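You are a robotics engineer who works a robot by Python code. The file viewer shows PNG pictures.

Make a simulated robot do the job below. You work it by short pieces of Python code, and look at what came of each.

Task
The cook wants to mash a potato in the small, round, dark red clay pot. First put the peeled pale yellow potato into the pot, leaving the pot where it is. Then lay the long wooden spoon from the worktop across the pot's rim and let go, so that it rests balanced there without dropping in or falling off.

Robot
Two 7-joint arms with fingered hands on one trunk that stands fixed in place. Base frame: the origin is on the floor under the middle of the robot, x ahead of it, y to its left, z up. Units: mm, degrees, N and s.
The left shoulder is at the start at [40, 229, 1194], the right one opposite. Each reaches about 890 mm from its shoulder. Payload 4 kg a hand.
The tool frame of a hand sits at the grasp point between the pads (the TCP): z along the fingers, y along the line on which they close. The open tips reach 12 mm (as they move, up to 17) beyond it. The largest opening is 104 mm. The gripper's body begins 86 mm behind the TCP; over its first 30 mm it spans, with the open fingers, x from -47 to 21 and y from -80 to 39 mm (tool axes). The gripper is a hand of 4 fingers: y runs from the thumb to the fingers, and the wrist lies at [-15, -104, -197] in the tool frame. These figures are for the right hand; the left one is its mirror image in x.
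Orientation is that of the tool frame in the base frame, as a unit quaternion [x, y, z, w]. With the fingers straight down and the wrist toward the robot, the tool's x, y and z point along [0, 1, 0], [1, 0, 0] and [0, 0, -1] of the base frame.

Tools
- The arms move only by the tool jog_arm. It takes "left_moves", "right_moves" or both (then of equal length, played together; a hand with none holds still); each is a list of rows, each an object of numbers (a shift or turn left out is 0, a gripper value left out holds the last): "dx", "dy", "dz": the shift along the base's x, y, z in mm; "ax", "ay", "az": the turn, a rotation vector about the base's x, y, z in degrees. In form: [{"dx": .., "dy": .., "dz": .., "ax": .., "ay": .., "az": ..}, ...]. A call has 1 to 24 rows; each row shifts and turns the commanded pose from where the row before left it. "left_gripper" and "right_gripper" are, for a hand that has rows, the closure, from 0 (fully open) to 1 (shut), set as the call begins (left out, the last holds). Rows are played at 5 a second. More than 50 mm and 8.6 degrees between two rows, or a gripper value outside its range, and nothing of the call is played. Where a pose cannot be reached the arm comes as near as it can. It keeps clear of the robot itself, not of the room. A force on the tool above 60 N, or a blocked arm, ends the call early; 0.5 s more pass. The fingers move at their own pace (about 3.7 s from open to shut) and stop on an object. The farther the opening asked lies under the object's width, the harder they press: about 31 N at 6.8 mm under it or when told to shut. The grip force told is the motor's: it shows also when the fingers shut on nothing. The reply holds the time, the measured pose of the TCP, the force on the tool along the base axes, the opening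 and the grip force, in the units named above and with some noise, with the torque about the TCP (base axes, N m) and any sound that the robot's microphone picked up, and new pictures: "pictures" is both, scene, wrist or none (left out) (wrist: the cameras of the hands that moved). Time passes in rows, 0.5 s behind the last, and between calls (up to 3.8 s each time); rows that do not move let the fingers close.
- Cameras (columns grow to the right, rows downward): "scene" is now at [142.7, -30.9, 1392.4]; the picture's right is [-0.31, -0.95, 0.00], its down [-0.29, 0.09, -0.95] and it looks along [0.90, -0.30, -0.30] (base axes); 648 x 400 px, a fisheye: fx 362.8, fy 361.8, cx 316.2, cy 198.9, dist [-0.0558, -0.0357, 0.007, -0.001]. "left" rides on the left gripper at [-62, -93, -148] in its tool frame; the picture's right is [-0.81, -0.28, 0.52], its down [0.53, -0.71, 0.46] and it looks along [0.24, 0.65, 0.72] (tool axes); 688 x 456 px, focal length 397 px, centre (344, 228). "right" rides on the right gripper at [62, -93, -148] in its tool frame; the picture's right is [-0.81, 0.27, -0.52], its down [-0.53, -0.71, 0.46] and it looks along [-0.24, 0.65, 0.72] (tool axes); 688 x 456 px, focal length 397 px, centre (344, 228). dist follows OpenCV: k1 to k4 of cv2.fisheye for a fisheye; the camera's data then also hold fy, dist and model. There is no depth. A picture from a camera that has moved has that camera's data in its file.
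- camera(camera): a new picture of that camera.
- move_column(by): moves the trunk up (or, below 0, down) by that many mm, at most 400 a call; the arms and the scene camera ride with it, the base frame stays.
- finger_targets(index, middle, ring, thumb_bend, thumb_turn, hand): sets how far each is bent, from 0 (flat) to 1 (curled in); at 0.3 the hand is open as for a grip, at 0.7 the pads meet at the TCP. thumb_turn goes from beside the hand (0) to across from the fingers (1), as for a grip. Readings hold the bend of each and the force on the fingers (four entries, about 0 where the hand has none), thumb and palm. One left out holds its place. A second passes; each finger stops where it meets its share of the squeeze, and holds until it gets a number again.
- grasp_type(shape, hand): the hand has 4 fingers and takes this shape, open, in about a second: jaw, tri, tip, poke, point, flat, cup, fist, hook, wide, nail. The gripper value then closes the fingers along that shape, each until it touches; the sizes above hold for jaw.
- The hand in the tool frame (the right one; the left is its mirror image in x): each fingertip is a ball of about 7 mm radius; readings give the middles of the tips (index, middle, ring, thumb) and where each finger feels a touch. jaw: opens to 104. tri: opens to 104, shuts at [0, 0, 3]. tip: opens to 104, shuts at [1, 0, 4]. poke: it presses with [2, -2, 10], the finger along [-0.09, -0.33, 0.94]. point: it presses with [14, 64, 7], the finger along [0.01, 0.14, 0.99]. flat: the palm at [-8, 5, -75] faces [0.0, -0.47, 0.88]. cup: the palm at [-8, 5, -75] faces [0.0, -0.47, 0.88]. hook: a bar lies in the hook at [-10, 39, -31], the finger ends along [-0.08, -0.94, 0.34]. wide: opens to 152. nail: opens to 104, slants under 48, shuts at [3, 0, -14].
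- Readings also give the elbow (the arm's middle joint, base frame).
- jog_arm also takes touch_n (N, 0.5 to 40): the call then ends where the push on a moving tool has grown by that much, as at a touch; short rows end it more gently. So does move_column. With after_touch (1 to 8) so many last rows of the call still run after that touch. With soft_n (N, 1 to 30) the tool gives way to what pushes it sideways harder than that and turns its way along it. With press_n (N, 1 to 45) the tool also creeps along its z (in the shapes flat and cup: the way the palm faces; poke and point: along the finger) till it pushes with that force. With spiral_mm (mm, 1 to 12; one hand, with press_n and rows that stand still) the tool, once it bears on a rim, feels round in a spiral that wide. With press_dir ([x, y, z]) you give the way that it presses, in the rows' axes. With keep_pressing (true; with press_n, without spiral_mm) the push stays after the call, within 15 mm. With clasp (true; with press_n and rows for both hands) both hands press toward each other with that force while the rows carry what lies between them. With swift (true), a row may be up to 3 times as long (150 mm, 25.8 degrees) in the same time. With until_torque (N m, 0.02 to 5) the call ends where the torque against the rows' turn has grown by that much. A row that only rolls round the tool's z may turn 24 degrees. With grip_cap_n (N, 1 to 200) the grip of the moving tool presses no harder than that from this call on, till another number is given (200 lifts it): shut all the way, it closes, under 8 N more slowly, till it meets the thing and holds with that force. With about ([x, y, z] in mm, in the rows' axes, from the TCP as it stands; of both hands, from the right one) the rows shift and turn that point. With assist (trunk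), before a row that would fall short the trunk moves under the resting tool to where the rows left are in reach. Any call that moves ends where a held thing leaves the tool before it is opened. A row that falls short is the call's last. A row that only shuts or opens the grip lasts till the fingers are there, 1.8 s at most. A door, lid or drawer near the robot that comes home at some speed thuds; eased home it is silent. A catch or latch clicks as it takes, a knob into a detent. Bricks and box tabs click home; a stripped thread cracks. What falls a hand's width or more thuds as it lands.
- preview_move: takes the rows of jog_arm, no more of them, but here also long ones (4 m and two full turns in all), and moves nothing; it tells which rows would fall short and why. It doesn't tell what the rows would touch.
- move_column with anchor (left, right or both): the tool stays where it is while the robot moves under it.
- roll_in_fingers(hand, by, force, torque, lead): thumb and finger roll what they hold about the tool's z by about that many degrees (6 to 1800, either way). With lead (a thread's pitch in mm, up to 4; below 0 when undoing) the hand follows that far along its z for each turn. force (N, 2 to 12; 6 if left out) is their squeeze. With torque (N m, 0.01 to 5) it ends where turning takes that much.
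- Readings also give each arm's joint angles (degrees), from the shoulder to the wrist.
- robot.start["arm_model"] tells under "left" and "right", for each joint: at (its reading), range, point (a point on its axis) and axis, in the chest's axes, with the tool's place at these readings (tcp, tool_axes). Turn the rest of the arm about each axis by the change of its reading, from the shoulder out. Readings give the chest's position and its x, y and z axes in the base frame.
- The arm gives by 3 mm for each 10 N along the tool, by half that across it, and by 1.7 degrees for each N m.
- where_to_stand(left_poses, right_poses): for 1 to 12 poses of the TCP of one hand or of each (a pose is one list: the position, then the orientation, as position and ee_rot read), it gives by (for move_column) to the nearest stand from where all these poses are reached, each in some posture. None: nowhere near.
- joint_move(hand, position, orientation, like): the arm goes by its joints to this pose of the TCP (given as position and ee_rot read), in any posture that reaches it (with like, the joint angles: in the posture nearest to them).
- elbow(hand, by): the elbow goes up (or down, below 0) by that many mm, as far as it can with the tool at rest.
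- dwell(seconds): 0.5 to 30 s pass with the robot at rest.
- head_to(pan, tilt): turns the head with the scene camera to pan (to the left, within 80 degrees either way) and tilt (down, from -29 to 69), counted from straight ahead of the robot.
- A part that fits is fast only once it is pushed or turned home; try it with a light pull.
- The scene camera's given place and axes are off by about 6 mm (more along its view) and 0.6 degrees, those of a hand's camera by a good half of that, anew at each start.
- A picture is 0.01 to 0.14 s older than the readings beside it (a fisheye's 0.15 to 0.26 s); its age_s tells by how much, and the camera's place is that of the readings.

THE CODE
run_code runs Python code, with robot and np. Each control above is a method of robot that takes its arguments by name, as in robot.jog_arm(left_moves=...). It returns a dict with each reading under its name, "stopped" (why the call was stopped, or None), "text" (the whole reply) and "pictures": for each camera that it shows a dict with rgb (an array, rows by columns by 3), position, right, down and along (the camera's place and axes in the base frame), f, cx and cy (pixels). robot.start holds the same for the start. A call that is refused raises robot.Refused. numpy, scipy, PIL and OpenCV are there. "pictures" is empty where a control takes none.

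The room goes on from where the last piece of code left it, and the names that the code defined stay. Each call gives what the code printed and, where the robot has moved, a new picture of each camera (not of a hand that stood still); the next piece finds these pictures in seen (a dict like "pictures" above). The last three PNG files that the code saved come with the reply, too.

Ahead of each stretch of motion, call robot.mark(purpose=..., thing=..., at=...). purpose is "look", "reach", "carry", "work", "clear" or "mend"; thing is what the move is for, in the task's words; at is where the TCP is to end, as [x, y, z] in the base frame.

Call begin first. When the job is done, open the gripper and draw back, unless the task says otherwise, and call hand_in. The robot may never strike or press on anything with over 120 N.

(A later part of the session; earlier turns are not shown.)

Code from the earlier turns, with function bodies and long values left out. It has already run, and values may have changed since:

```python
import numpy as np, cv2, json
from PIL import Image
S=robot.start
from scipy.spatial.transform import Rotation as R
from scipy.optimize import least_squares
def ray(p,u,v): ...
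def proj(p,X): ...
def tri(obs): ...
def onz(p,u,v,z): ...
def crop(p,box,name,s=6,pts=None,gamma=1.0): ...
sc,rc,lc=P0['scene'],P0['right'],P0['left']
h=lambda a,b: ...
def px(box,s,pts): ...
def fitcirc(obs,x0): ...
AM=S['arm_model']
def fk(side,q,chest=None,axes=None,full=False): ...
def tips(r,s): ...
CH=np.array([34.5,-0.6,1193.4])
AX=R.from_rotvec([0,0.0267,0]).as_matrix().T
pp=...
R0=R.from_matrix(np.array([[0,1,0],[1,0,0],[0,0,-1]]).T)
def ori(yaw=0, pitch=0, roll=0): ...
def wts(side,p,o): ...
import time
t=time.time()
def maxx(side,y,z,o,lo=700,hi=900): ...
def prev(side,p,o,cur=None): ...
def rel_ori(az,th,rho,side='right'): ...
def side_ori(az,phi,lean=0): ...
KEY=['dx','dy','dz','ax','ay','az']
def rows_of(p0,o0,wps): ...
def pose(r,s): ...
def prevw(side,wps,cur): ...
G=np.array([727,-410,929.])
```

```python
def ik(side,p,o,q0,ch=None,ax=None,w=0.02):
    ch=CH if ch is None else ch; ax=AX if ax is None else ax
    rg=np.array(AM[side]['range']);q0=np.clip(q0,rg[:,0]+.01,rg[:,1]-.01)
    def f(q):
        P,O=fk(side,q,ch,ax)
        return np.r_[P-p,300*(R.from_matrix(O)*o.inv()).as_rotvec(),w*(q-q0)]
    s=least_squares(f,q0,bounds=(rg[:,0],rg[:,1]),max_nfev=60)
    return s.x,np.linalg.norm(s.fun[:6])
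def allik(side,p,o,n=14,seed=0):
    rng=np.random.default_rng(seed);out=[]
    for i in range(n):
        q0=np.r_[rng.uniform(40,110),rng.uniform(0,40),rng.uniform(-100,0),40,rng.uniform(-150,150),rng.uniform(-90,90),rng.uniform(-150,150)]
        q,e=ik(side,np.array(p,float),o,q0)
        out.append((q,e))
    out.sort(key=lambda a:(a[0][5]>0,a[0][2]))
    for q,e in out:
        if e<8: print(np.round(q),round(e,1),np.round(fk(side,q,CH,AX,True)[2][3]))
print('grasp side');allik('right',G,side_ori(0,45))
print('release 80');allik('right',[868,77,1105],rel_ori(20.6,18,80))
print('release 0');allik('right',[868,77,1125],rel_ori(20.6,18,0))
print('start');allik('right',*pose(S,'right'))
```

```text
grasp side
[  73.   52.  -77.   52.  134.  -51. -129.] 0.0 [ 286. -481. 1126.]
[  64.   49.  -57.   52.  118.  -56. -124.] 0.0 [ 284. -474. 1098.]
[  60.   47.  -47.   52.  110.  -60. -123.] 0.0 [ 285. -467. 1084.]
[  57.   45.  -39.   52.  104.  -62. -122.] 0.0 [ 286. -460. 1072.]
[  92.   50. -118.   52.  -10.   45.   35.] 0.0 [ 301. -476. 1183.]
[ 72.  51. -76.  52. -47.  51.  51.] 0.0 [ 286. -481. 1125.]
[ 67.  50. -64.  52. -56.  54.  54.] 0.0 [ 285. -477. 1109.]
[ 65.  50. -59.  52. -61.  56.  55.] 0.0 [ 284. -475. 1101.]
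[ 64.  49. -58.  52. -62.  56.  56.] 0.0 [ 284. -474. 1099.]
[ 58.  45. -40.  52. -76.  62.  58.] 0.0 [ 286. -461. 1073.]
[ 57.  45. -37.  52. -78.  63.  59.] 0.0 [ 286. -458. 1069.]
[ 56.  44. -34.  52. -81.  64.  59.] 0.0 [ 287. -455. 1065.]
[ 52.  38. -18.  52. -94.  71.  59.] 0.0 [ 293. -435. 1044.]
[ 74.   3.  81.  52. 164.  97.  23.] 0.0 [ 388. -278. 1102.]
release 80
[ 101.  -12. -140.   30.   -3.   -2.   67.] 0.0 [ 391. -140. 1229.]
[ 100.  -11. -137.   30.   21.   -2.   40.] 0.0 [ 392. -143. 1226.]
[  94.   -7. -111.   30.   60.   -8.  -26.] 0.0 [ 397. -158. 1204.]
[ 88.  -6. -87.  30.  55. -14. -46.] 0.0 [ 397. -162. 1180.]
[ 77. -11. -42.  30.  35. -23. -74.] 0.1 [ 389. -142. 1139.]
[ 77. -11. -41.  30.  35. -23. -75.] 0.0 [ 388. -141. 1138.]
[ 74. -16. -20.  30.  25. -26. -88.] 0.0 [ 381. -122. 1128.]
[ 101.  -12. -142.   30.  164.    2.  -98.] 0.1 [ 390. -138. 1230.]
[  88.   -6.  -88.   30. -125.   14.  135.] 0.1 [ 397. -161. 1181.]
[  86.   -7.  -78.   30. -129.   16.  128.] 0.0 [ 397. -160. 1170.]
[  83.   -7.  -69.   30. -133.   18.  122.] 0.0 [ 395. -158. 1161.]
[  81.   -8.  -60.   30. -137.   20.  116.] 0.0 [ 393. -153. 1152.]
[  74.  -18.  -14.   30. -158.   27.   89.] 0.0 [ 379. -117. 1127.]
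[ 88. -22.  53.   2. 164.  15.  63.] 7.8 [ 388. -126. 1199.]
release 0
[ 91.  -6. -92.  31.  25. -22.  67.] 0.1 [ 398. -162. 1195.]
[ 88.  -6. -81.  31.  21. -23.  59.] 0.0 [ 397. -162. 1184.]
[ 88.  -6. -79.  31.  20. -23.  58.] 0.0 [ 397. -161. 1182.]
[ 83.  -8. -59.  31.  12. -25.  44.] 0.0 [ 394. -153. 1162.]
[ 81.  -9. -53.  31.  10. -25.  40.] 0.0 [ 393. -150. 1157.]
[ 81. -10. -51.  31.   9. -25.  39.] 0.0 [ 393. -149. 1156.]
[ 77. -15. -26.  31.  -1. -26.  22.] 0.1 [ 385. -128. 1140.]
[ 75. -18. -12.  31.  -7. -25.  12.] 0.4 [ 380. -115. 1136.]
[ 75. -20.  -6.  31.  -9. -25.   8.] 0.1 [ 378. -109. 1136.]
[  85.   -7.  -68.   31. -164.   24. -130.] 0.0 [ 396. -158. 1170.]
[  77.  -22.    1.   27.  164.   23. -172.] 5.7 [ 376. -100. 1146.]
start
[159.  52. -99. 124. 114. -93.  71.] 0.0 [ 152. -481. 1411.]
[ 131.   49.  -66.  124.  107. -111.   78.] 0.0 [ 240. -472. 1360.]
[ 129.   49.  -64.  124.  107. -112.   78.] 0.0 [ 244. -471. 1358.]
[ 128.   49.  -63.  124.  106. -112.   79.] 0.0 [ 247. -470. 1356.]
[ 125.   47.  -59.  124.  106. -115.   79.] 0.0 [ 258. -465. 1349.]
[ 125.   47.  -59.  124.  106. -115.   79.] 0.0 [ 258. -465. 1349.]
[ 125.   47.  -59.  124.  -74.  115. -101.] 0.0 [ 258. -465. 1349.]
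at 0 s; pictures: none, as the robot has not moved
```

```python
og=side_ori(0,45)
pre=G-130*og.apply([0,0,1])
q0=np.array(S['right_joint angles'])
qp,e=ik('right',pre,og,np.array([72,51,-65,52,-47,51,51.]));print(qp,e,pre)
def jpath(side,qa,qb,n,ease=True):
    out=[]
    for i in range(1,n+1):
        s=i/n
        if ease: s=0.6*s+0.4*(3*s*s-2*s**3)
        P,O=fk(side,qa+(qb-qa)*s,CH,AX);out.append((P,R.from_matrix(O)))
    return out
def rowmax(rows):
    a=np.array([[r.get(k,0) for k in KEY] for r in rows]);return np.linalg.norm(a[:,:3],axis=1).max(),np.linalg.norm(a[:,3:],axis=1).max(),np.linalg.norm(a[:,:3],axis=1).sum(),np.linalg.norm(a[:,3:],axis=1).sum()
w=jpath('right',q0,qp,24)
for P,O in w[1::2]: print(P,O.apply([0,0,1]))
rows=rows_of(*pose(S,'right'),w);print(rowmax(rows))
print(robot.preview_move(right_moves=rows)['text'])
```

```text
[ 72.924  71.602 -70.177  84.127 -56.844  49.428  71.457] 0.009174921031001874 [ 635.076 -410.    1020.924]
[ 359.407 -165.526 1306.838] [-0.067  0.193 -0.979]
[ 381.054 -154.218 1301.155] [-0.115  0.422 -0.899]
[ 410.241 -146.758 1295.59 ] [-0.106  0.649 -0.753]
[ 447.158 -147.081 1287.855] [-0.014  0.828 -0.561]
[ 489.881 -158.294 1274.382] [ 0.165  0.914 -0.37 ]
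[ 534.113 -181.495 1251.951] [ 0.397  0.888 -0.234]
[ 574.31  -215.24  1219.497] [ 0.623  0.759 -0.191]
[ 605.715 -256.029 1178.899] [ 0.787  0.567 -0.241]
[ 626.033 -299.497 1134.304] [ 0.861  0.365 -0.354]
[ 635.831 -341.603 1090.566] [ 0.85   0.193 -0.49 ]
[ 637.715 -379.208 1051.833] [ 0.787  0.072 -0.613]
[ 635.081 -410.004 1020.923] [ 0.707  0.    -0.707]
(np.float64(33.0655914703114), np.float64(13.558955849338128), np.float64(568.4646313085333), np.float64(265.45306306142186))
every row is in reach
right fingertips at the last pose, as now bent (base frame): [[630.0, -350.0, 1015.0], [642.0, -349.0, 1026.0], [652.0, -349.0, 1041.0], [633.0, -467.0, 1020.0]]
at 0 s; pictures: scene
```

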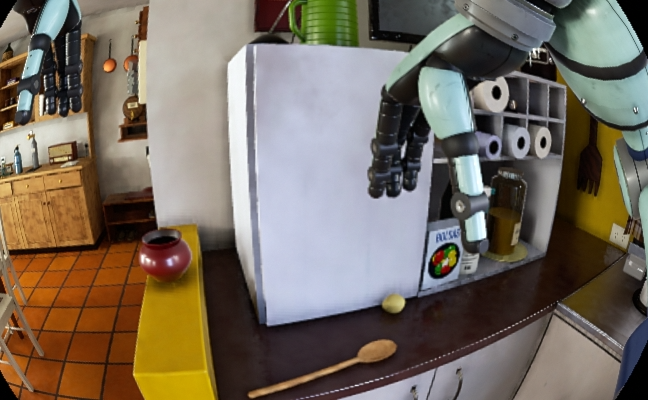

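```python
def sup_ori(yaw,phi,lean=0):
    return R.from_euler('z',yaw+90,degrees=True)*R.from_euler('y',-phi,degrees=True)*ori(-90,lean)
def interp(p0,o0,wps,dl=30,da=6):
    out=[]
    for p,o in wps:
        p=np.array(p,float);a=(o*o0.inv()).as_rotvec()
        n=int(np.ceil(max(np.linalg.norm(p-p0)/dl,np.degrees(np.linalg.norm(a))/da,1e-6)))
        for i in range(1,n+1): out.append((p0+(p-p0)*i/n,R.from_rotvec(a*i/n)*o0))
        p0,o0=p,o
    return out
def track(side,q,w,every=3):
    for i,(p,o) in enumerate(w):
        q,e=ik(side,p,o,np.array(q,float))
        if i%every==every-1 or i==len(w)-1: print(np.round(p),np.round(q),round(e,1))
    return q
og=sup_ori(-82,22)
for th in (12,18,22):
    orl=rel_ori(20.6,th,-74)
    w=[(G-130*og.apply([0,0,1]),og),(G,og),(G+[-60,20,90],og),([700,-100,1130],rel_ori(15,30,-74)),([800,60,1150],orl),([872,77,1135],orl),([872,77,1108],orl)]
    print(th,prevw('right',w,S))
track('right',q0,interp(*pose(S,'right'),w))
```

```text
12 right hand would fall short: row 6, 7 (row 6: the arm is stretched; short by 4.0 mm and 0.0 degrees; no clear posture reaches the last pose from here; with assist the robot looks for a place from which the rows are in reach)
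right fingertips at the last pose, as now bent (base frame): [[916.0, 46.0, 1120.0], [915.0, 40.0, 1104.0], [910.0, 32.0, 1089.0], [825.0, 117.0, 1101.0]]
18 right hand would fall short: row 6, 7 (row 6: the arm is stretched; short by 10.0 mm and 0.0 degrees; no clear posture reaches the last pose from here; with assist the robot looks for a place from which the rows are in reach)
right fingertips at the last pose, as now bent (base frame): [[917.0, 47.0, 1116.0], [914.0, 40.0, 1101.0], [908.0, 31.0, 1087.0], [824.0, 117.0, 1104.0]]
22 right hand would fall short: row 6, 7 (row 6: the arm is stretched; short by 16.0 mm and 0.0 degrees; no clear posture reaches the last pose from here; with assist the robot looks for a place from which the rows are in reach)
right fingertips at the last pose, as now bent (base frame): [[917.0, 47.0, 1114.0], [914.0, 40.0, 1099.0], [906.0, 30.0, 1086.0], [824.0, 117.0, 1106.0]]
[ 402. -220. 1266.] [119.  55. -65. 127. -88. 112. -96.] 0.0
[ 462. -262. 1220.] [ 112.   60.  -72.  126. -102.  109.  -90.] 0.0
[ 521. -305. 1173.] [ 106.   61.  -77.  121. -114.  105.  -82.] 0.0
[ 580. -347. 1127.] [ 100.   60.  -81.  112. -124.  102.  -74.] 0.0
[ 639. -389. 1080.] [  94.   55.  -84.   97. -130.   97.  -65.] 0.0
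[ 688. -415. 1025.] [  89.   49.  -86.   82. -134.   91.  -59.] 0.0
[ 717. -411.  953.] [  83.   44.  -88.   73. -137.   83.  -57.] 0.0
[ 697. -400.  974.] [  84.   46.  -87.   80. -136.   88.  -55.] 0.0
[ 670. -364. 1029.] [  88.   50.  -85.   93. -134.   94.  -53.] 0.0
[ 679. -285. 1059.] [  89.   48.  -82.   99. -135.   89.  -50.] 0.0
[ 688. -205. 1090.] [  89.   44.  -80.  102. -137.   82.  -48.] 0.0
[ 697. -126. 1120.] [  88.   39.  -79.  103. -141.   74.  -47.] 0.0
[ 729.  -54. 1136.] [  88.   30.  -79.   94. -145.   68.  -47.] 0.0
[ 771.   14. 1144.] [  89.   18.  -79.   78. -148.   61.  -49.] 0.0
[ 824.   66. 1145.] [  89.    4.  -80.   55. -148.   49.  -54.] 0.0
[ 872.   77. 1108.] [  89.  -13.  -76.   17. -140.   31.  -71.] 0.0
at 0 s; pictures: scene
```

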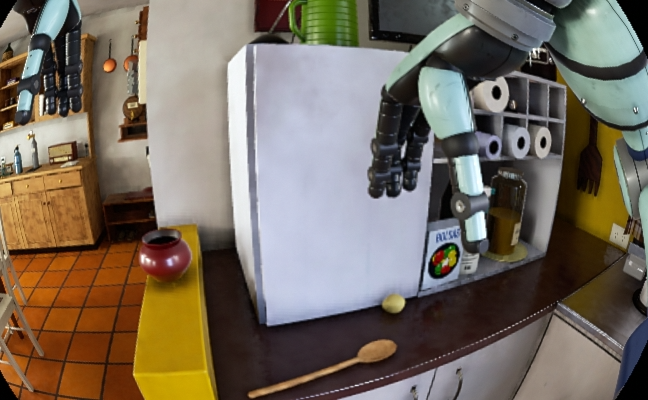

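```python
from scipy.spatial.transform import Slerp
cur=dict(S)
def upd(r):
    for k,v in r.items():
        if k not in('pictures',): cur[k]=v
    return r
def smooth(p0,o0,wps,dl=35,da=6.5,ease=0.5,n=None,rnd=0.12):
    # corner-rounded, eased path through waypoints
    P=[np.array(p0,float)]+[np.array(p,float) for p,o in wps];O=R.concatenate([o0]+[o for p,o in wps])
    L=[max(np.linalg.norm(P[i+1]-P[i])/dl,np.degrees((O[i+1]*O[i].inv()).magnitude())/da,1e-3) for i in range(len(wps))]
    T=np.r_[0,np.cumsum(L)];tot=T[-1];T/=tot
    if n is None: n=int(np.ceil(tot*(1+0.5*ease)))
    sl=Slerp(T,O);P=np.array(P);out=[]
    for i in range(1,n+1):
        s=i/n;s=(1-ease)*s+ease*(3*s*s-2*s**3)
        hw=min(rnd,s,1-s);ss=np.clip(np.linspace(s-hw,s+hw,9),0,1)
        out.append((np.array([np.interp(ss,T,P[:,k]).mean() for k in range(3)]),sl(ss).mean()))
    return out
def show(r,s):
    print('stopped',r['stopped'],'t',r.get('clock'))
    for k in ('position','ee_rot','force','ft_torque','width','gripper_force','bend','finger forces','fingertips','joint angles'):
        print(' ',k,r.get(s+'_'+k))
    print(' chest',r.get('chest position'))
    for l in r['text'].split('\n'):
        if not l.startswith(('left_','right_','chest','clock','trunk','head')) or 'touch' in l or 'mean' in l: print(' *',l)
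def go(side,wps,grip=None,dl=35,da=6.5,ease=0.5,n=None,rnd=0.12,dry=False,**kw):
    w=smooth(*pose(cur,side),wps,dl,da,ease,n,rnd);rows=rows_of(*pose(cur,side),w)
    print(len(rows),'rows',np.round(rowmax(rows),1))
    if dry:
        print(robot.preview_move(**{side+'_moves':rows})['text']);return w
    a={side+'_moves':rows}
    if grip is not None: a[side+'_gripper']=grip
    r=upd(robot.jog_arm(**a,**kw));show(r,side);return r
og=sup_ori(-82,22);pre=G-115*og.apply([0,0,1])
w=go('right',[(pre,og)],dry=True)
robot.mark(purpose='reach',thing='peeled pale yellow potato',at=[float(x) for x in G])
r=go('right',[(pre,og)],grip=0.15)
```

```text
18 rows [ 34.6   5.8 499.5  84.3]
every row is in reach
right fingertips at the last pose, as now bent (base frame): [[696.0, -471.0, 1036.0], [681.0, -474.0, 1029.0], [663.0, -476.0, 1026.0], [674.0, -356.0, 1034.0]]
18 rows [ 34.6   5.8 499.5  84.3]
stopped None t 4.8
  position [681.9, -414.0, 1037.0]
  ee_rot [0.979, 0.068, 0.19, -0.01]
  force [-0.1, 0.2, 0.6]
  ft_torque [0.0, -0.01, 0.0]
  width 86.9
  gripper_force 0.1
  bend [0.36, 0.36, 0.36, 0.37, 0.98]
  finger forces [0.0, 0.0, 0.0, 0.0, 0.0, 0.1]
  fingertips [[6.1, 51.2, 3.6], [-10.7, 50.7, 3.7], [-26.9, 52.5, -0.3], [-0.8, -52.8, 3.0]]
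  joint angles [97.4, 49.7, -96.7, 83.7, -128.0, 88.9, -56.0]
 chest [17.2, -0.3, 1193.6]
 * right joints allow a turn about the tool's z of: [70.0, -90.0]
at 5 s; pictures: scene, right
```

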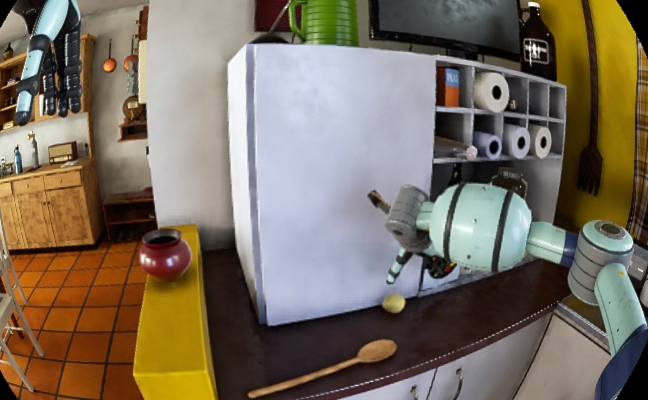

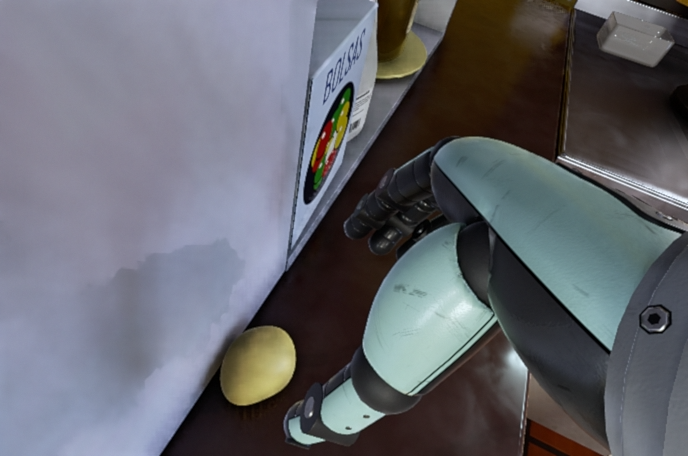

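```python
r1,s1=seen['right'],seen['scene']
print({a:b for a,b in r1.items() if a!='rgb'},s1['position'])
def contour(p,box,fn,s=4):
    x0,y0,x1,y1=box
    im=cv2.resize(p['rgb'][y0:y1,x0:x1].astype(np.float32),None,fx=s,fy=s,interpolation=cv2.INTER_CUBIC)
    m=fn(im).astype(np.uint8)
    c=max(cv2.findContours(m,cv2.RETR_EXTERNAL,cv2.CHAIN_APPROX_NONE)[0],key=cv2.contourArea)[:,0,:]
    return (c+.5)/s-.5+[x0,y0]
c1=contour(r1,(205,310,305,420),lambda im:(im[...,1]-im[...,2]>18)&(im[...,1]>40))
c2=contour(s1,(372,285,415,322),lambda im:(im[...,1]-im[...,2]>22)&(im[...,1]>50))
crop(r1,(190,290,330,440),'a.png',6,c1[::12]);crop(s1,(360,275,430,335),'b.png',12,c2[::8])
print(tri([(r1,*c1.mean(0)),(s1,*c2.mean(0))]))
def fitell(obs,x0):
    rays=[(np.array(p['position']),np.array([ray(p,*q)[1] for q in c])) for p,c in obs]
    def f(x):
        M=np.diag(1/x[3:6])@R.from_euler('z',-x[6],degrees=True).as_matrix();res=[]
        for k,(o,d) in enumerate(rays):
            oo=M@(o+(x[7:10] if k==1 else 0)-x[:3]);dd=d@M.T;dd/=np.linalg.norm(dd,axis=1)[:,None]
            res+=list((np.linalg.norm(np.cross(oo,dd),axis=1)-1)*24)
        return np.r_[res,0.2*x[7:10]]
    s=least_squares(f,x0);return s.x,np.std(s.fun)
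print(fitell([(r1,c1[::20]),(s1,c2[::8])],np.r_[G,28,23,22,60,0,0,0]))
print('cab corner',tri([(r1,286.5,269),(s1,418,296)]))
for z in (905,908,911): print(z,[onz(r1,u,v,z) for u,v in((286.5,269),(162,455))])
```

```text
{'position': array([ 672.7, -321.1, 1198.6]), 'right': array([-0.898, -0.402,  0.179]), 'down': array([-0.42 ,  0.659, -0.624]), 'along': array([ 0.133, -0.636, -0.76 ]), 'f': 397.4, 'cx': 344.0, 'cy': 228.0, 'age_s': 0.029} [ 142.8  -30.9 1392.3]
(array([ 719.911, -405.689,  933.12 ]), [0.8, 0.8])
(array([ 717.993, -403.454,  941.853,   26.316,   20.376,   21.351,
         76.004,    2.269,    0.507,    5.277]), np.float64(0.7689591778348517))
cab corner (array([ 745.408, -490.766,  916.228]), [0.5, 0.5])
905 [array([ 748.407, -496.918,  905.   ]), array([ 747.172, -339.481,  905.   ])]
908 [array([ 747.633, -495.121,  908.   ]), array([ 746.411, -339.293,  908.   ])]
911 [array([ 746.86 , -493.325,  911.   ]), array([ 745.65 , -339.105,  911.   ])]
at 5 s; pictures: a.png, b.png
```

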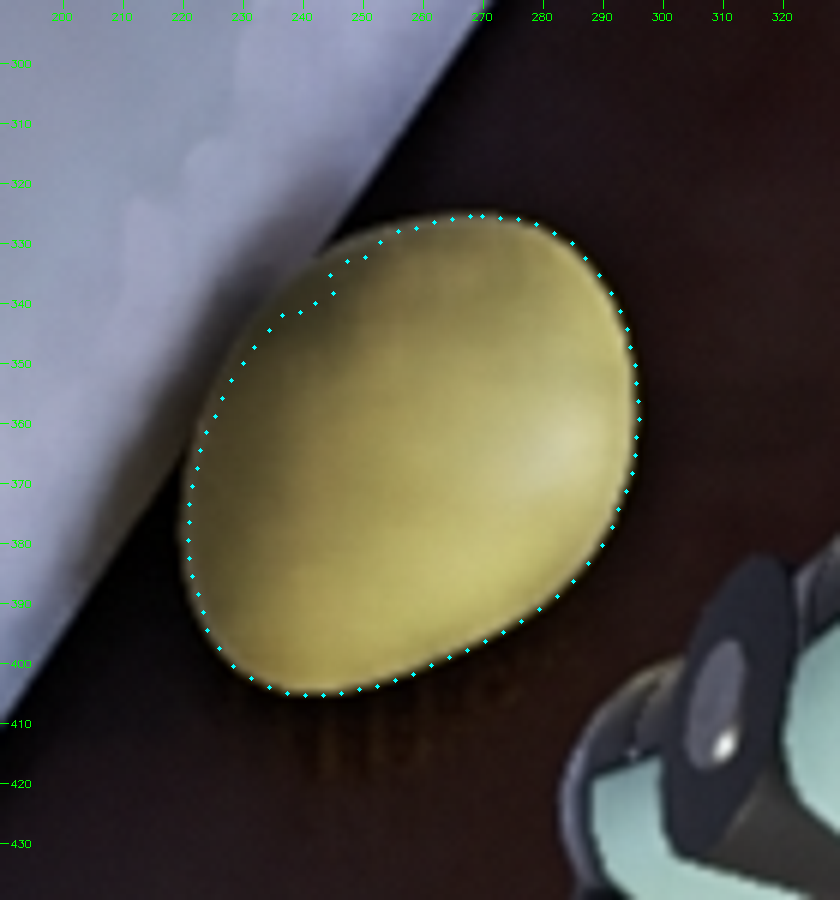

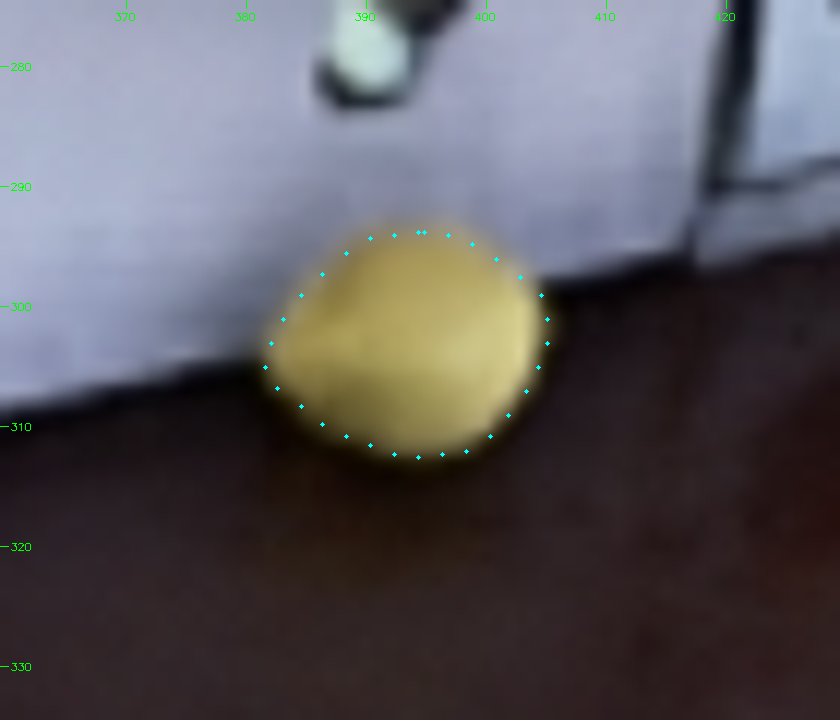

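```python
st1=dict(cur)
pts=proj(r1,tips(cur,'right'));print(pts)
crop(r1,(270,170,450,456),'a.png',4,pts,gamma=.5)
pts=proj(s1,tips(cur,'right'));print(pts)
crop(s1,(375,160,545,310),'b.png',7,pts,gamma=.8)
crop(r1,(270,0,470,290),'c.png',4,gamma=.8)
```

```text
[[357.654 223.594]
 [381.525 240.507]
 [409.067 250.253]
 [303.653 425.337]]
[[426.88  263.676]
 [431.028 269.236]
 [436.572 273.143]
 [390.526 278.334]]
at 5 s; pictures: a.png, b.png, c.png
```

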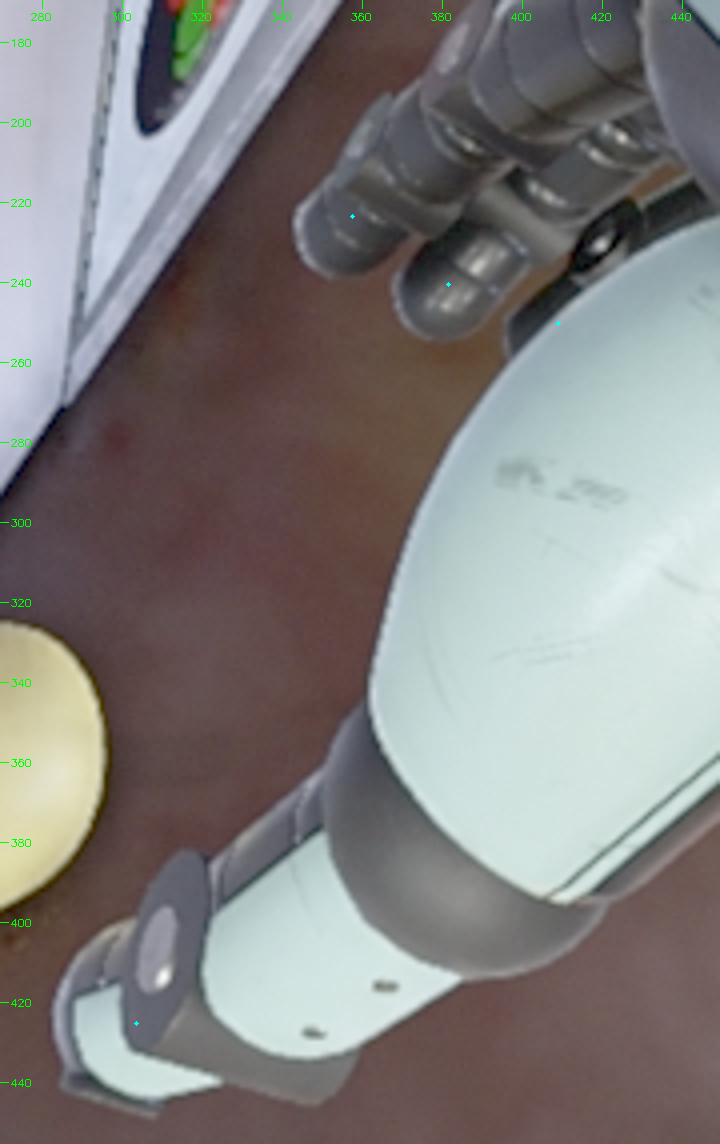

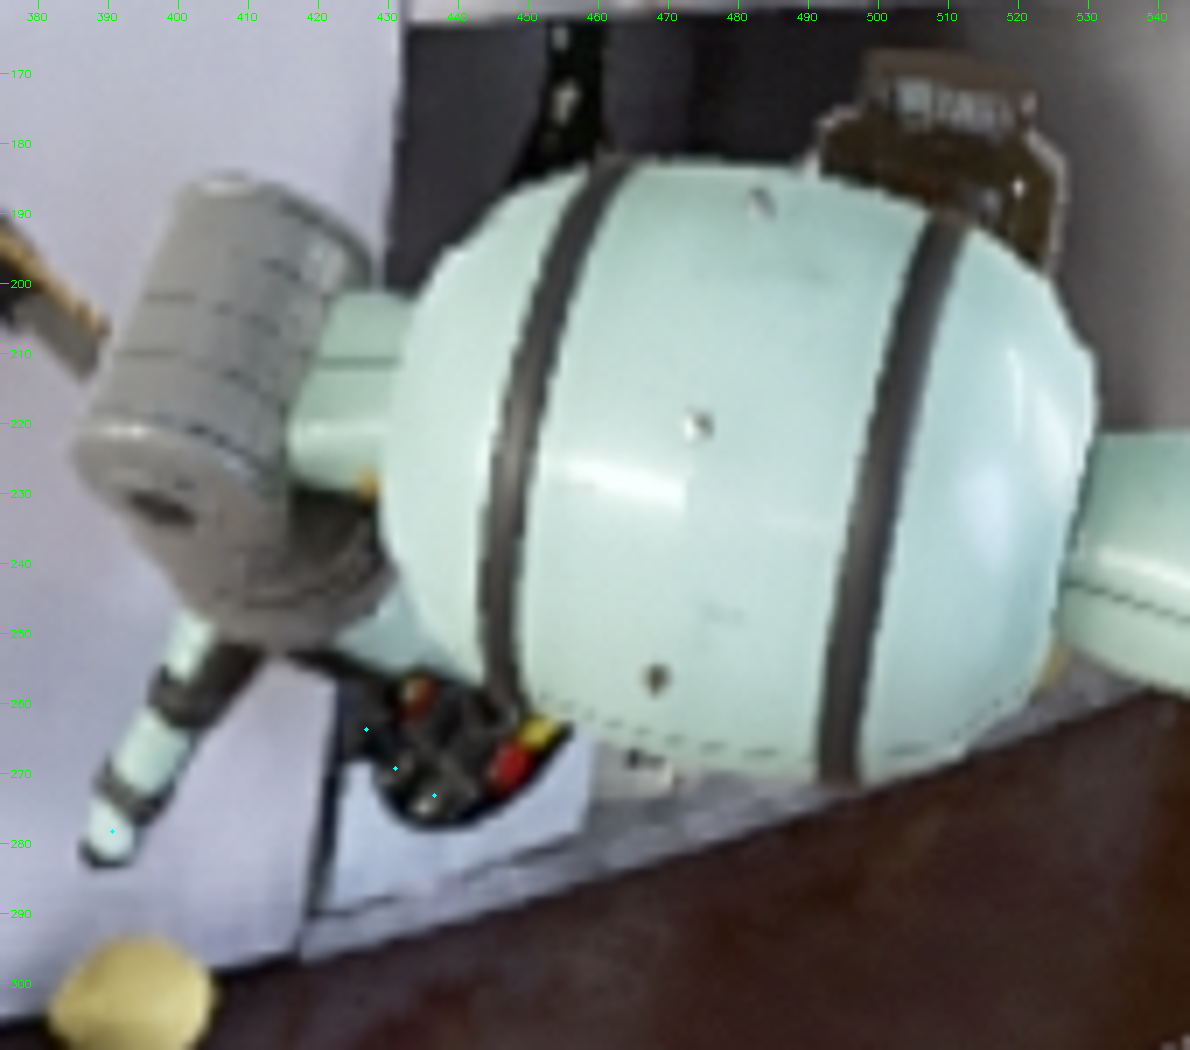

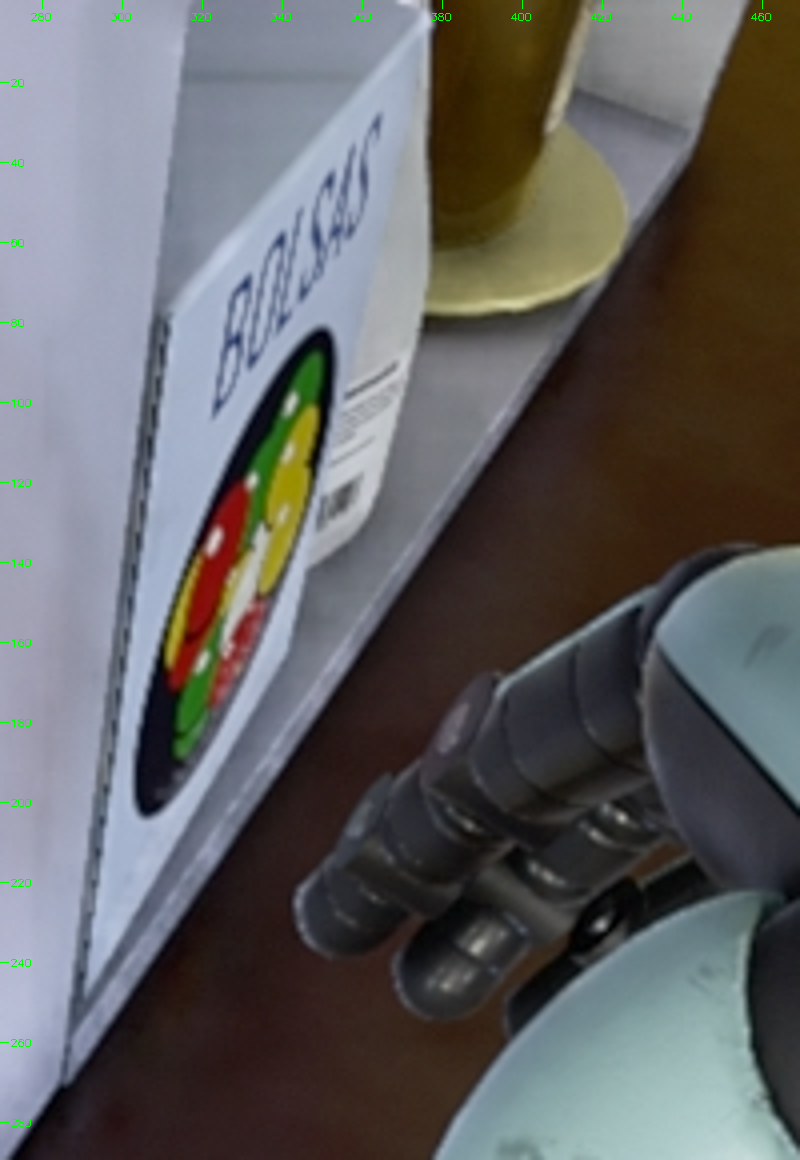

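```python
def adj(p,x):
    M=np.array([p['right'],p['down'],p['along']]).T
    U,_,Vt=np.linalg.svd(M);M=U@Vt
    M2=M@R.from_rotvec(np.radians(x[3:6])).as_matrix()
    q=dict(p);q['position']=np.array(p['position'])+M@x[:3];q['right'],q['down'],q['along']=M2.T
    return q
V={'sc':('scene',sc),'rc':('right',rc),'lc':('left',lc),'r1':('right',r1),'s1':('scene',s1)}
F={'hend':{'sc':h(499,790),'rc':h(346,453),'lc':h(1175,568)},
 'cabL':{'sc':h(535,652),'rc':h(538,345),'lc':h(1107,342)},
 'yFL':{'sc':h(268,748),'rc':h(86,240),'lc':h(930,675)},
 'yFR':{'sc':h(416,743),'rc':h(276,352),'lc':h(1088,583)},
 'yBR':{'sc':h(392,449),'lc':h(760,136)},
 'stip':{'sc':(396.3,345.5),'rc':h(699,594)},
 'sneck':{'sc':(357.8,359),'rc':h(610,559)},
 'pot':{'sc':(161.2,236.5),'lc':(382.9,136.5)},
 'cc':{'rc':h(261,438),'lc':h(1128,632)},
 'cabR':{'s1':(417.5,296.3),'r1':(286,271)},
 'shelfR':{'sc':h(1091,512),'r1':(442,39)},
 'boxTL':{'sc':(427.5,230),'r1':(311,78)},
 'boxBR':{'s1':(458,278.5),'r1':(342,162)},
 'potato':{'s1':(393.9,302.8),'r1':(257.7,365)}}
KN=[('sc',tips(S,'right')[0],(376,188.5)),('sc',tips(S,'right')[1],(393,188)),('sc',tips(S,'right')[2],(409.5,181.7)),
    ('sc',tips(S,'left')[0],(75.3,104)),('sc',tips(S,'left')[1],(63.3,108.2)),('sc',tips(S,'left')[2],(50.5,106.3)),
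    ('s1',tips(st1,'right')[3],(390,279)),('r1',tips(st1,'right')[0],(357.3,224.3)),('r1',tips(st1,'right')[1],(381.8,239.8)),('r1',tips(st1,'right')[3],(306,421.5))]
LINES=[]
CI={'scene':0,'right':1,'left':2}
def BA(verbose=True):
    names=list(F);X0=[tri([(V[v][1],*uv) for v,uv in F[n].items()])[0] for n in names]
    sig=np.r_[3.5,3.5,6,.4,.4,.4,2,2,3.5,.22,.22,.22,2,2,3.5,.22,.22,.22]
    def f(x):
        C={v:adj(p,x[6*CI[c]:6*CI[c]+6]) for v,(c,p) in V.items()};X=dict(zip(names,x[18:].reshape(-1,3)));res=list(x[:18]/sig)
        for n in names:
            for v,uv in F[n].items(): res+=list((proj(C[v],X[n])[0]-uv)/0.8)
        for v,P,uv in KN: res+=list((proj(C[v],P)[0]-uv)/2.0)
        res+=[(X['cabL'][2]-X['cabR'][2])/1.5,(X['shelfR'][2]-X['cabR'][2])/2]
        return np.array(res)
    s=least_squares(f,np.r_[np.zeros(18),np.ravel(X0)],loss='soft_l1')
    global CE,XF
    CE={c:s.x[6*i:6*i+6] for c,i in CI.items()};XF=dict(zip(names,s.x[18:].reshape(-1,3)))
    sd=np.sqrt(np.diag(np.linalg.inv(s.jac.T@s.jac)))[18:].reshape(-1,3)
    if verbose:
        print(CE,np.std(s.fun))
        for n,e in zip(names,sd): print(n,np.round(XF[n],1),np.round(e,1))
BA()
```

```text
{'scene': array([ 3.269,  0.046,  0.152,  0.093, -0.242,  0.105]), 'right': array([-0.455,  0.108, -2.619,  0.046,  0.129,  0.113]), 'left': array([ 0.702,  0.591,  0.884, -0.145,  0.048,  0.048])} 0.5037130554791504
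hend [558.1 -51.2 917.9] [3.7 1.3 6.1]
cabL [ 750.9 -125.2  917.4] [4.  1.7 4.6]
yFL [ 541.8  124.9 1007.9] [3.4 2.1 4.7]
yFR [ 547.5    8.7 1000.7] [3.3 1.4 4.7]
yBR [1179.7    9.7 1002.5] [19.4  2.5 10.4]
stip [ 619.  -359.2  901.8] [ 9.3  6.5 11.7]
sneck [ 595.9 -265.7  915.3] [7.4 4.  9.9]
pot [ 862.7   76.8 1101.2] [8.6 2.  5.5]
cc [534.8   0.  916.8] [3.5 1.5 6.9]
cabR [ 744.8 -487.6  917.3] [1.4 2.6 4.4]
shelfR [  745.9 -1030.3   916.9] [2.6 9.5 4.5]
boxTL [ 745.6 -490.3 1092.4] [2.2 4.5 3. ]
boxBR [ 757.1 -625.4  930.2] [2.  5.5 5.1]
potato [ 720.1 -403.3  936.5] [1.1 1.5 4. ]
at 5 s; pictures: none, as the robot has not moved
```

```python
A=lambda p,c: adj(p,CE[c])
def topview(p,z,x0,x1,y0,y1,s,name,marks=(),gamma=1):
    xs=np.arange(x1,x0,-1/s);ys=np.arange(y1,y0,-1/s)
    X,Y=np.meshgrid(xs,ys,indexing='ij');uv=proj(p,np.c_[X.ravel(),Y.ravel(),np.full(X.size,z)]).astype(np.float32)
    im=cv2.remap((255*(p['rgb']/255.)**gamma).astype(np.uint8),uv[:,0].reshape(X.shape),uv[:,1].reshape(X.shape),cv2.INTER_CUBIC)
    st=10 if s>=4 else 20
    for x in range(int(x0//st+1)*st,int(x1),st): cv2.line(im,(0,int((x1-x)*s)),(8,int((x1-x)*s)),(0,255,0));cv2.putText(im,str(x),(10,int((x1-x)*s)+4),0,.35,(0,255,0))
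    for y in range(int(y0//st+1)*st,int(y1),st): cv2.line(im,(int((y1-y)*s),0),(int((y1-y)*s),8),(0,255,0));cv2.putText(im,str(y),(int((y1-y)*s)-14,20),0,.35,(0,255,0))
    for m in marks: cv2.circle(im,(int((y1-m[1])*s),int((x1-m[0])*s)),max(1,int(m[2]*s)),(0,255,255),1)
    Image.fromarray(im).save(name)
PC=np.array([720,-403.3,936.5]);og=sup_ori(-84,22);G=PC-og.apply([-2.5,0,3.5])
T=G+og.apply([[6,31,4],[-11,31,4],[-27,52,0],[-0.6,-31,3],[6,51,4],[-0.6,-52,3]]);print(G,T)
topview(A(r1,'right'),936,670,760,-475,-335,7,'a.png',[(t[0],t[1],7) for t in T],gamma=.7)
```

```text
[ 721.001 -403.195  940.682] [[ 731.265 -433.287  939.221]
 [ 715.589 -434.934  932.852]
 [ 701.54  -457.527  930.567]
 [ 718.325 -372.305  937.675]
 [ 733.355 -453.177  939.221]
 [ 716.13  -351.42   937.675]]
at 5 s; pictures: a.png
```

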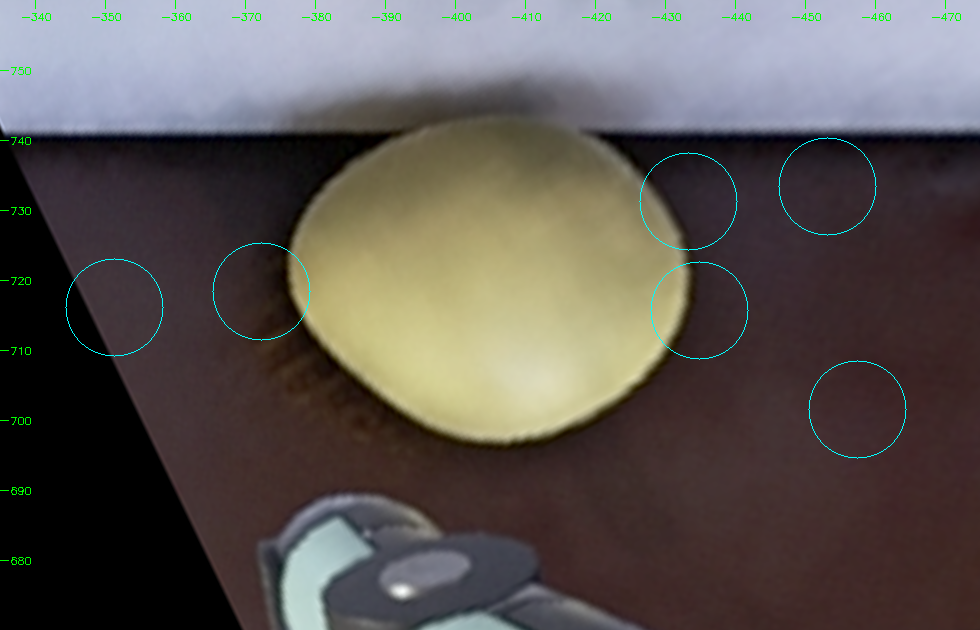

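```python
cp=A(r1,'right')['position'];o=pose(cur,'right')[1]
pts=proj(A(s1,'scene'),[cp,cp+[20,0,0],cp+[40,0,0],cp+[0,0,20]]);print(pts)
crop(s1,(345,170,425,240),'a.png',12,pts,gamma=.8)
```

```text
[[377.747 200.833]
 [372.653 197.56 ]
 [367.813 194.456]
 [378.336 189.808]]
at 5 s; pictures: a.png
```

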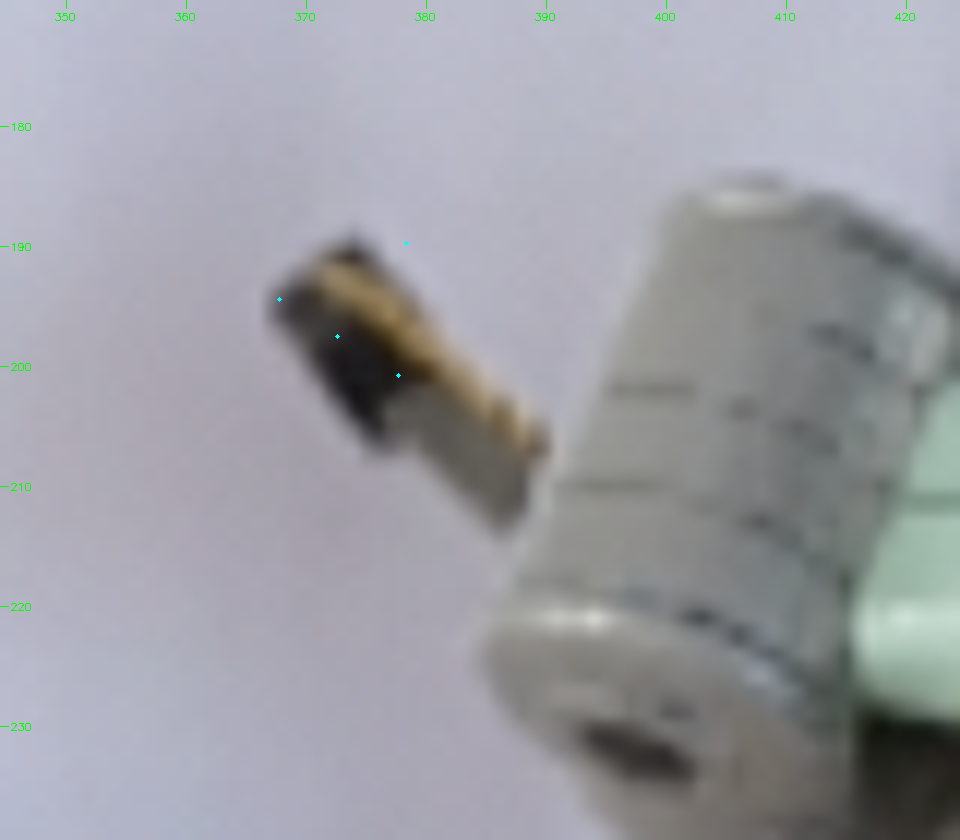

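```python
og=sup_ori(-88,28);PC=np.array([720.5,-404.5,935.5]);G=PC-og.apply([-2,0,3]);print(G)
robot.mark(purpose='reach',thing='peeled pale yellow potato',at=[float(x) for x in G])
r=go('right',[(G-32*og.apply([0,0,1]),og)],dl=20)
```

```text
[ 720.857 -404.488  939.088]
5 rows [18.4  2.1 74.2  8.4]
stopped None t 6.4
  position [705.8, -405.1, 965.9]
  ee_rot [0.97, 0.018, 0.241, -0.007]
  force [0.3, -0.6, 0.3]
  ft_torque [0.0, -0.05, -0.01]
  width 86.9
  gripper_force 0.0
  bend [0.36, 0.36, 0.36, 0.37, 0.98]
  finger forces [0.0, 0.0, 0.1, 0.0, 0.0, 0.0]
  fingertips [[6.1, 51.2, 3.6], [-10.7, 50.7, 3.7], [-26.9, 52.5, -0.3], [-0.8, -52.8, 3.0]]
  joint angles [89.4, 45.3, -97.9, 79.0, -134.5, 83.3, -42.4]
 chest [17.2, -0.5, 1193.6]
 * right joints allow a turn about the tool's z of: [70.0, -150.0]
at 6 s; pictures: scene, right
```

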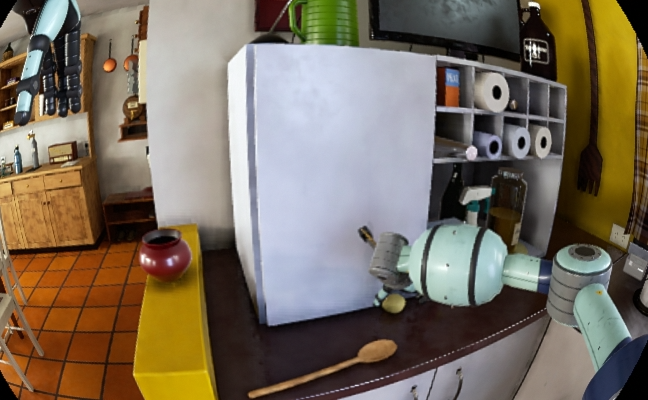

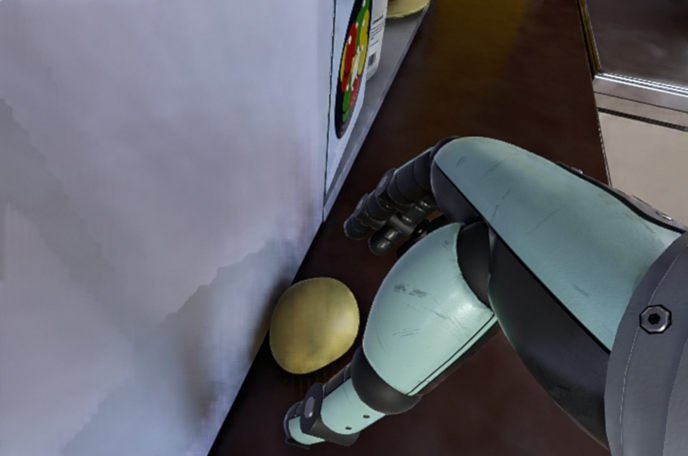

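```python
r2=seen['right'];V['r2']=('right',r2)
fn=lambda im:(im[...,1]-im[...,2]>6)&(im[...,1]>32)
c1=contour(r1,(205,310,305,420),fn);c3=contour(r2,(255,265,363,385),fn)
def cen(c): m=cv2.moments(c.astype(np.float32));return (m['m10']/m['m00'],m['m01']/m['m00'])
print(cen(c1),cen(c3))
F['potato']['r1']=cen(c1);F['potato']['r2']=cen(c3);F['cabR']['r2']=(323.5,222)
BA()
crop(r2,(255,200,395,390),'a.png',5,c3[::15],gamma=.7)
T=G+og.apply([[6,33,4],[-11,33,4],[-27,52,0],[-0.6,-35,3]])
topview(A(r2,'right'),936,670,760,-475,-335,7,'b.png',[(t[0],t[1],7) for t in T],gamma=.7)
```

```text
(257.52340582006036, 365.07886053153265) (313.36257759468685, 324.49336970202415)
{'scene': array([ 3.445,  0.538,  0.631,  0.206, -0.279,  0.13 ]), 'right': array([-0.306,  0.376, -2.514,  0.113,  0.119,  0.19 ]), 'left': array([ 0.708,  0.487,  0.877, -0.125,  0.056,  0.046])} 0.5200276547247713
hend [557.6 -51.2 920.2] [3.7 1.3 5.8]
cabL [ 749.3 -124.8  920.3] [3.6 1.6 3.7]
yFL [ 541.5  124.4 1009.5] [3.4 2.  4.5]
yFR [ 547.2    8.6 1002.3] [3.3 1.4 4.5]
yBR [1174.2    9.6 1006.4] [18.7  2.5  9.9]
stip [ 617.1 -357.2  905.5] [ 9.1  6.3 11.2]
sneck [ 594.6 -264.5  918.3] [7.4 3.9 9.6]
pot [ 860.8   76.4 1103.1] [8.4 1.9 5.2]
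cc [534.3  -0.  919.2] [3.5 1.5 6.6]
cabR [ 744.3 -486.5  920.3] [1.1 2.5 3.4]
shelfR [  744.9 -1025.1   919.7] [2.6 8.5 3.7]
boxTL [ 744.6 -488.4 1093.7] [2.1 4.3 2.9]
boxBR [ 756.4 -623.3  932.4] [1.9 5.1 4.6]
potato [ 720.4 -403.1  937.9] [0.9 1.5 3.1]
at 6 s; pictures: a.png, b.png
```

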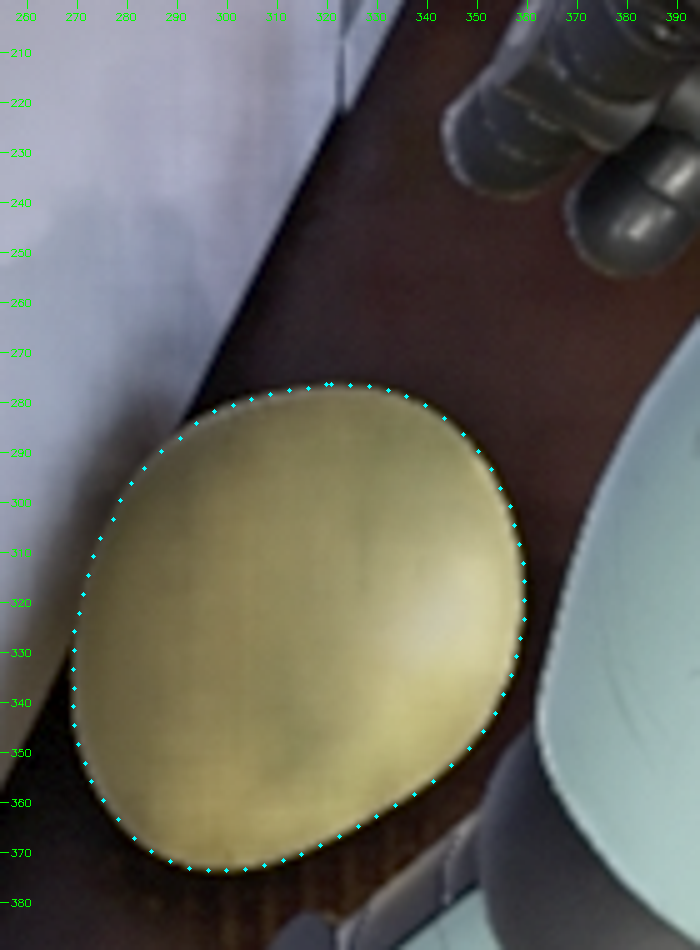

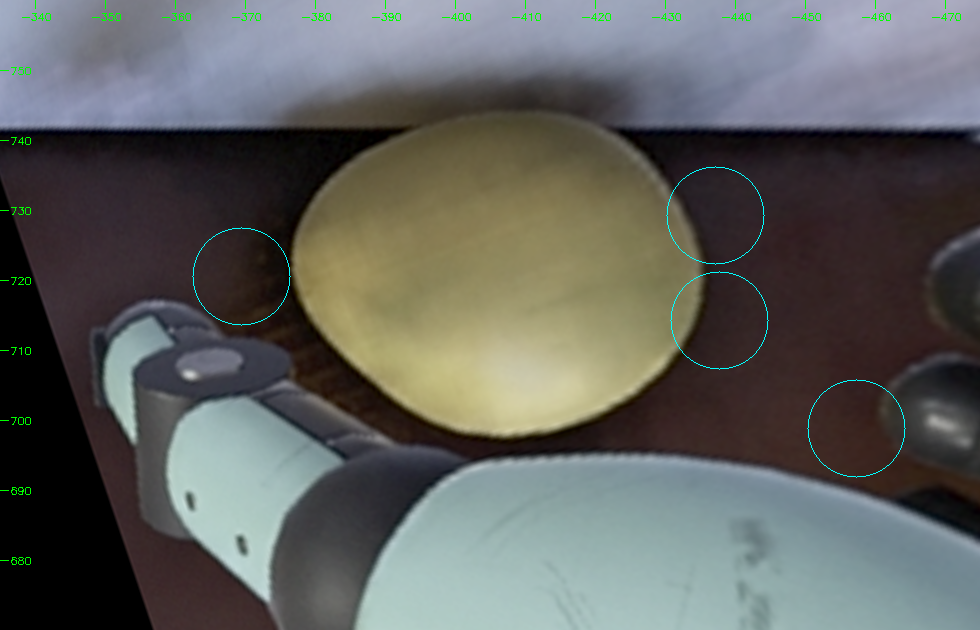

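```python
PC=np.array([721,-404.5,937.8]);G=PC-og.apply([-2,0,3]);print(G)
robot.mark(purpose='reach',thing='peeled pale yellow potato',at=[float(x) for x in G])
r=upd(robot.finger_targets(ring=0.17,hand='right'));show(r,'right')
r=go('right',[(G,og)],dl=8,touch_n=4,grip_cap_n=10)
if not r['stopped']:
    r=upd(robot.finger_targets(index=0.62,middle=0.62,thumb_bend=0.62,hand='right'));show(r,'right')
```

```text
[ 721.357 -404.488  941.388]
stopped None t 7.2
  position [706.1, -404.9, 966.3]
  ee_rot [0.97, 0.018, 0.241, -0.007]
  force [0.4, -1.3, -0.1]
  ft_torque [0.0, -0.01, 0.01]
  width 88.0
  gripper_force 0.1
  bend [0.36, 0.36, 0.17, 0.38, 0.98]
  finger forces [0.1, 0.0, 0.0, 0.0, 0.0, 0.1]
  fingertips [[6.1, 51.2, 3.6], [-10.7, 50.7, 3.7], [-28.9, 76.8, -6.4], [-0.8, -52.8, 3.0]]
  joint angles [89.4, 45.4, -97.9, 79.0, -134.4, 83.3, -42.5]
 chest [17.4, -0.3, 1193.6]
 * left_mean force: [0.0, -0.01, 0.32]
 * right_mean force: [-0.03, -0.18, -0.11]
5 rows [ 7.2  0.1 29.2  0.4]
stopped None t 8.9
  position [720.0, -403.2, 940.5]
  ee_rot [0.97, 0.016, 0.242, -0.005]
  force [0.0, -0.8, 0.5]
  ft_torque [-0.02, 0.01, 0.0]
  width 88.0
  gripper_force 0.0
  bend [0.36, 0.36, 0.17, 0.39, 0.98]
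  finger forces [0.0, 0.0, 0.0, 0.0, 0.0, 0.0]
  fingertips [[6.1, 51.2, 3.6], [-10.7, 50.7, 3.7], [-28.9, 76.8, -6.4], [-0.8, -52.8, 3.0]]
  joint angles [87.0, 42.1, -98.4, 73.3, -135.5, 80.3, -42.2]
 chest [17.4, -0.3, 1193.6]
 * right joints allow a turn about the tool's z of: [50.0, -160.0]
stopped None t 10.2
  position [719.8, -403.1, 940.7]
  ee_rot [0.97, 0.016, 0.241, -0.004]
  force [-0.1, 0.9, 0.4]
  ft_torque [0.01, -0.01, -0.04]
  width 43.8
  gripper_force 7.1
  bend [0.46, 0.45, 0.17, 0.44, 0.98]
  finger forces [3.6, 3.4, 0.0, 0.0, 6.7, 0.1]
  fingertips [[7.5, 35.7, 5.0], [-11.9, 38.6, 4.9], [-28.9, 76.8, -6.4], [6.1, -21.7, 3.4]]
  joint angles [87.0, 42.2, -98.4, 73.4, -135.5, 80.4, -42.1]
 chest [17.3, -0.3, 1193.6]
 * left_mean force: [-0.05, -0.16, 0.08]
 * right_mean force: [0.11, 0.27, -0.01]
 * right_touch: [[5.2, 31.8, 4.0], [-9.7, 33.2, 3.9], -, [3.6, -16.6, 2.8]]
at 10 s; pictures: scene, right
```

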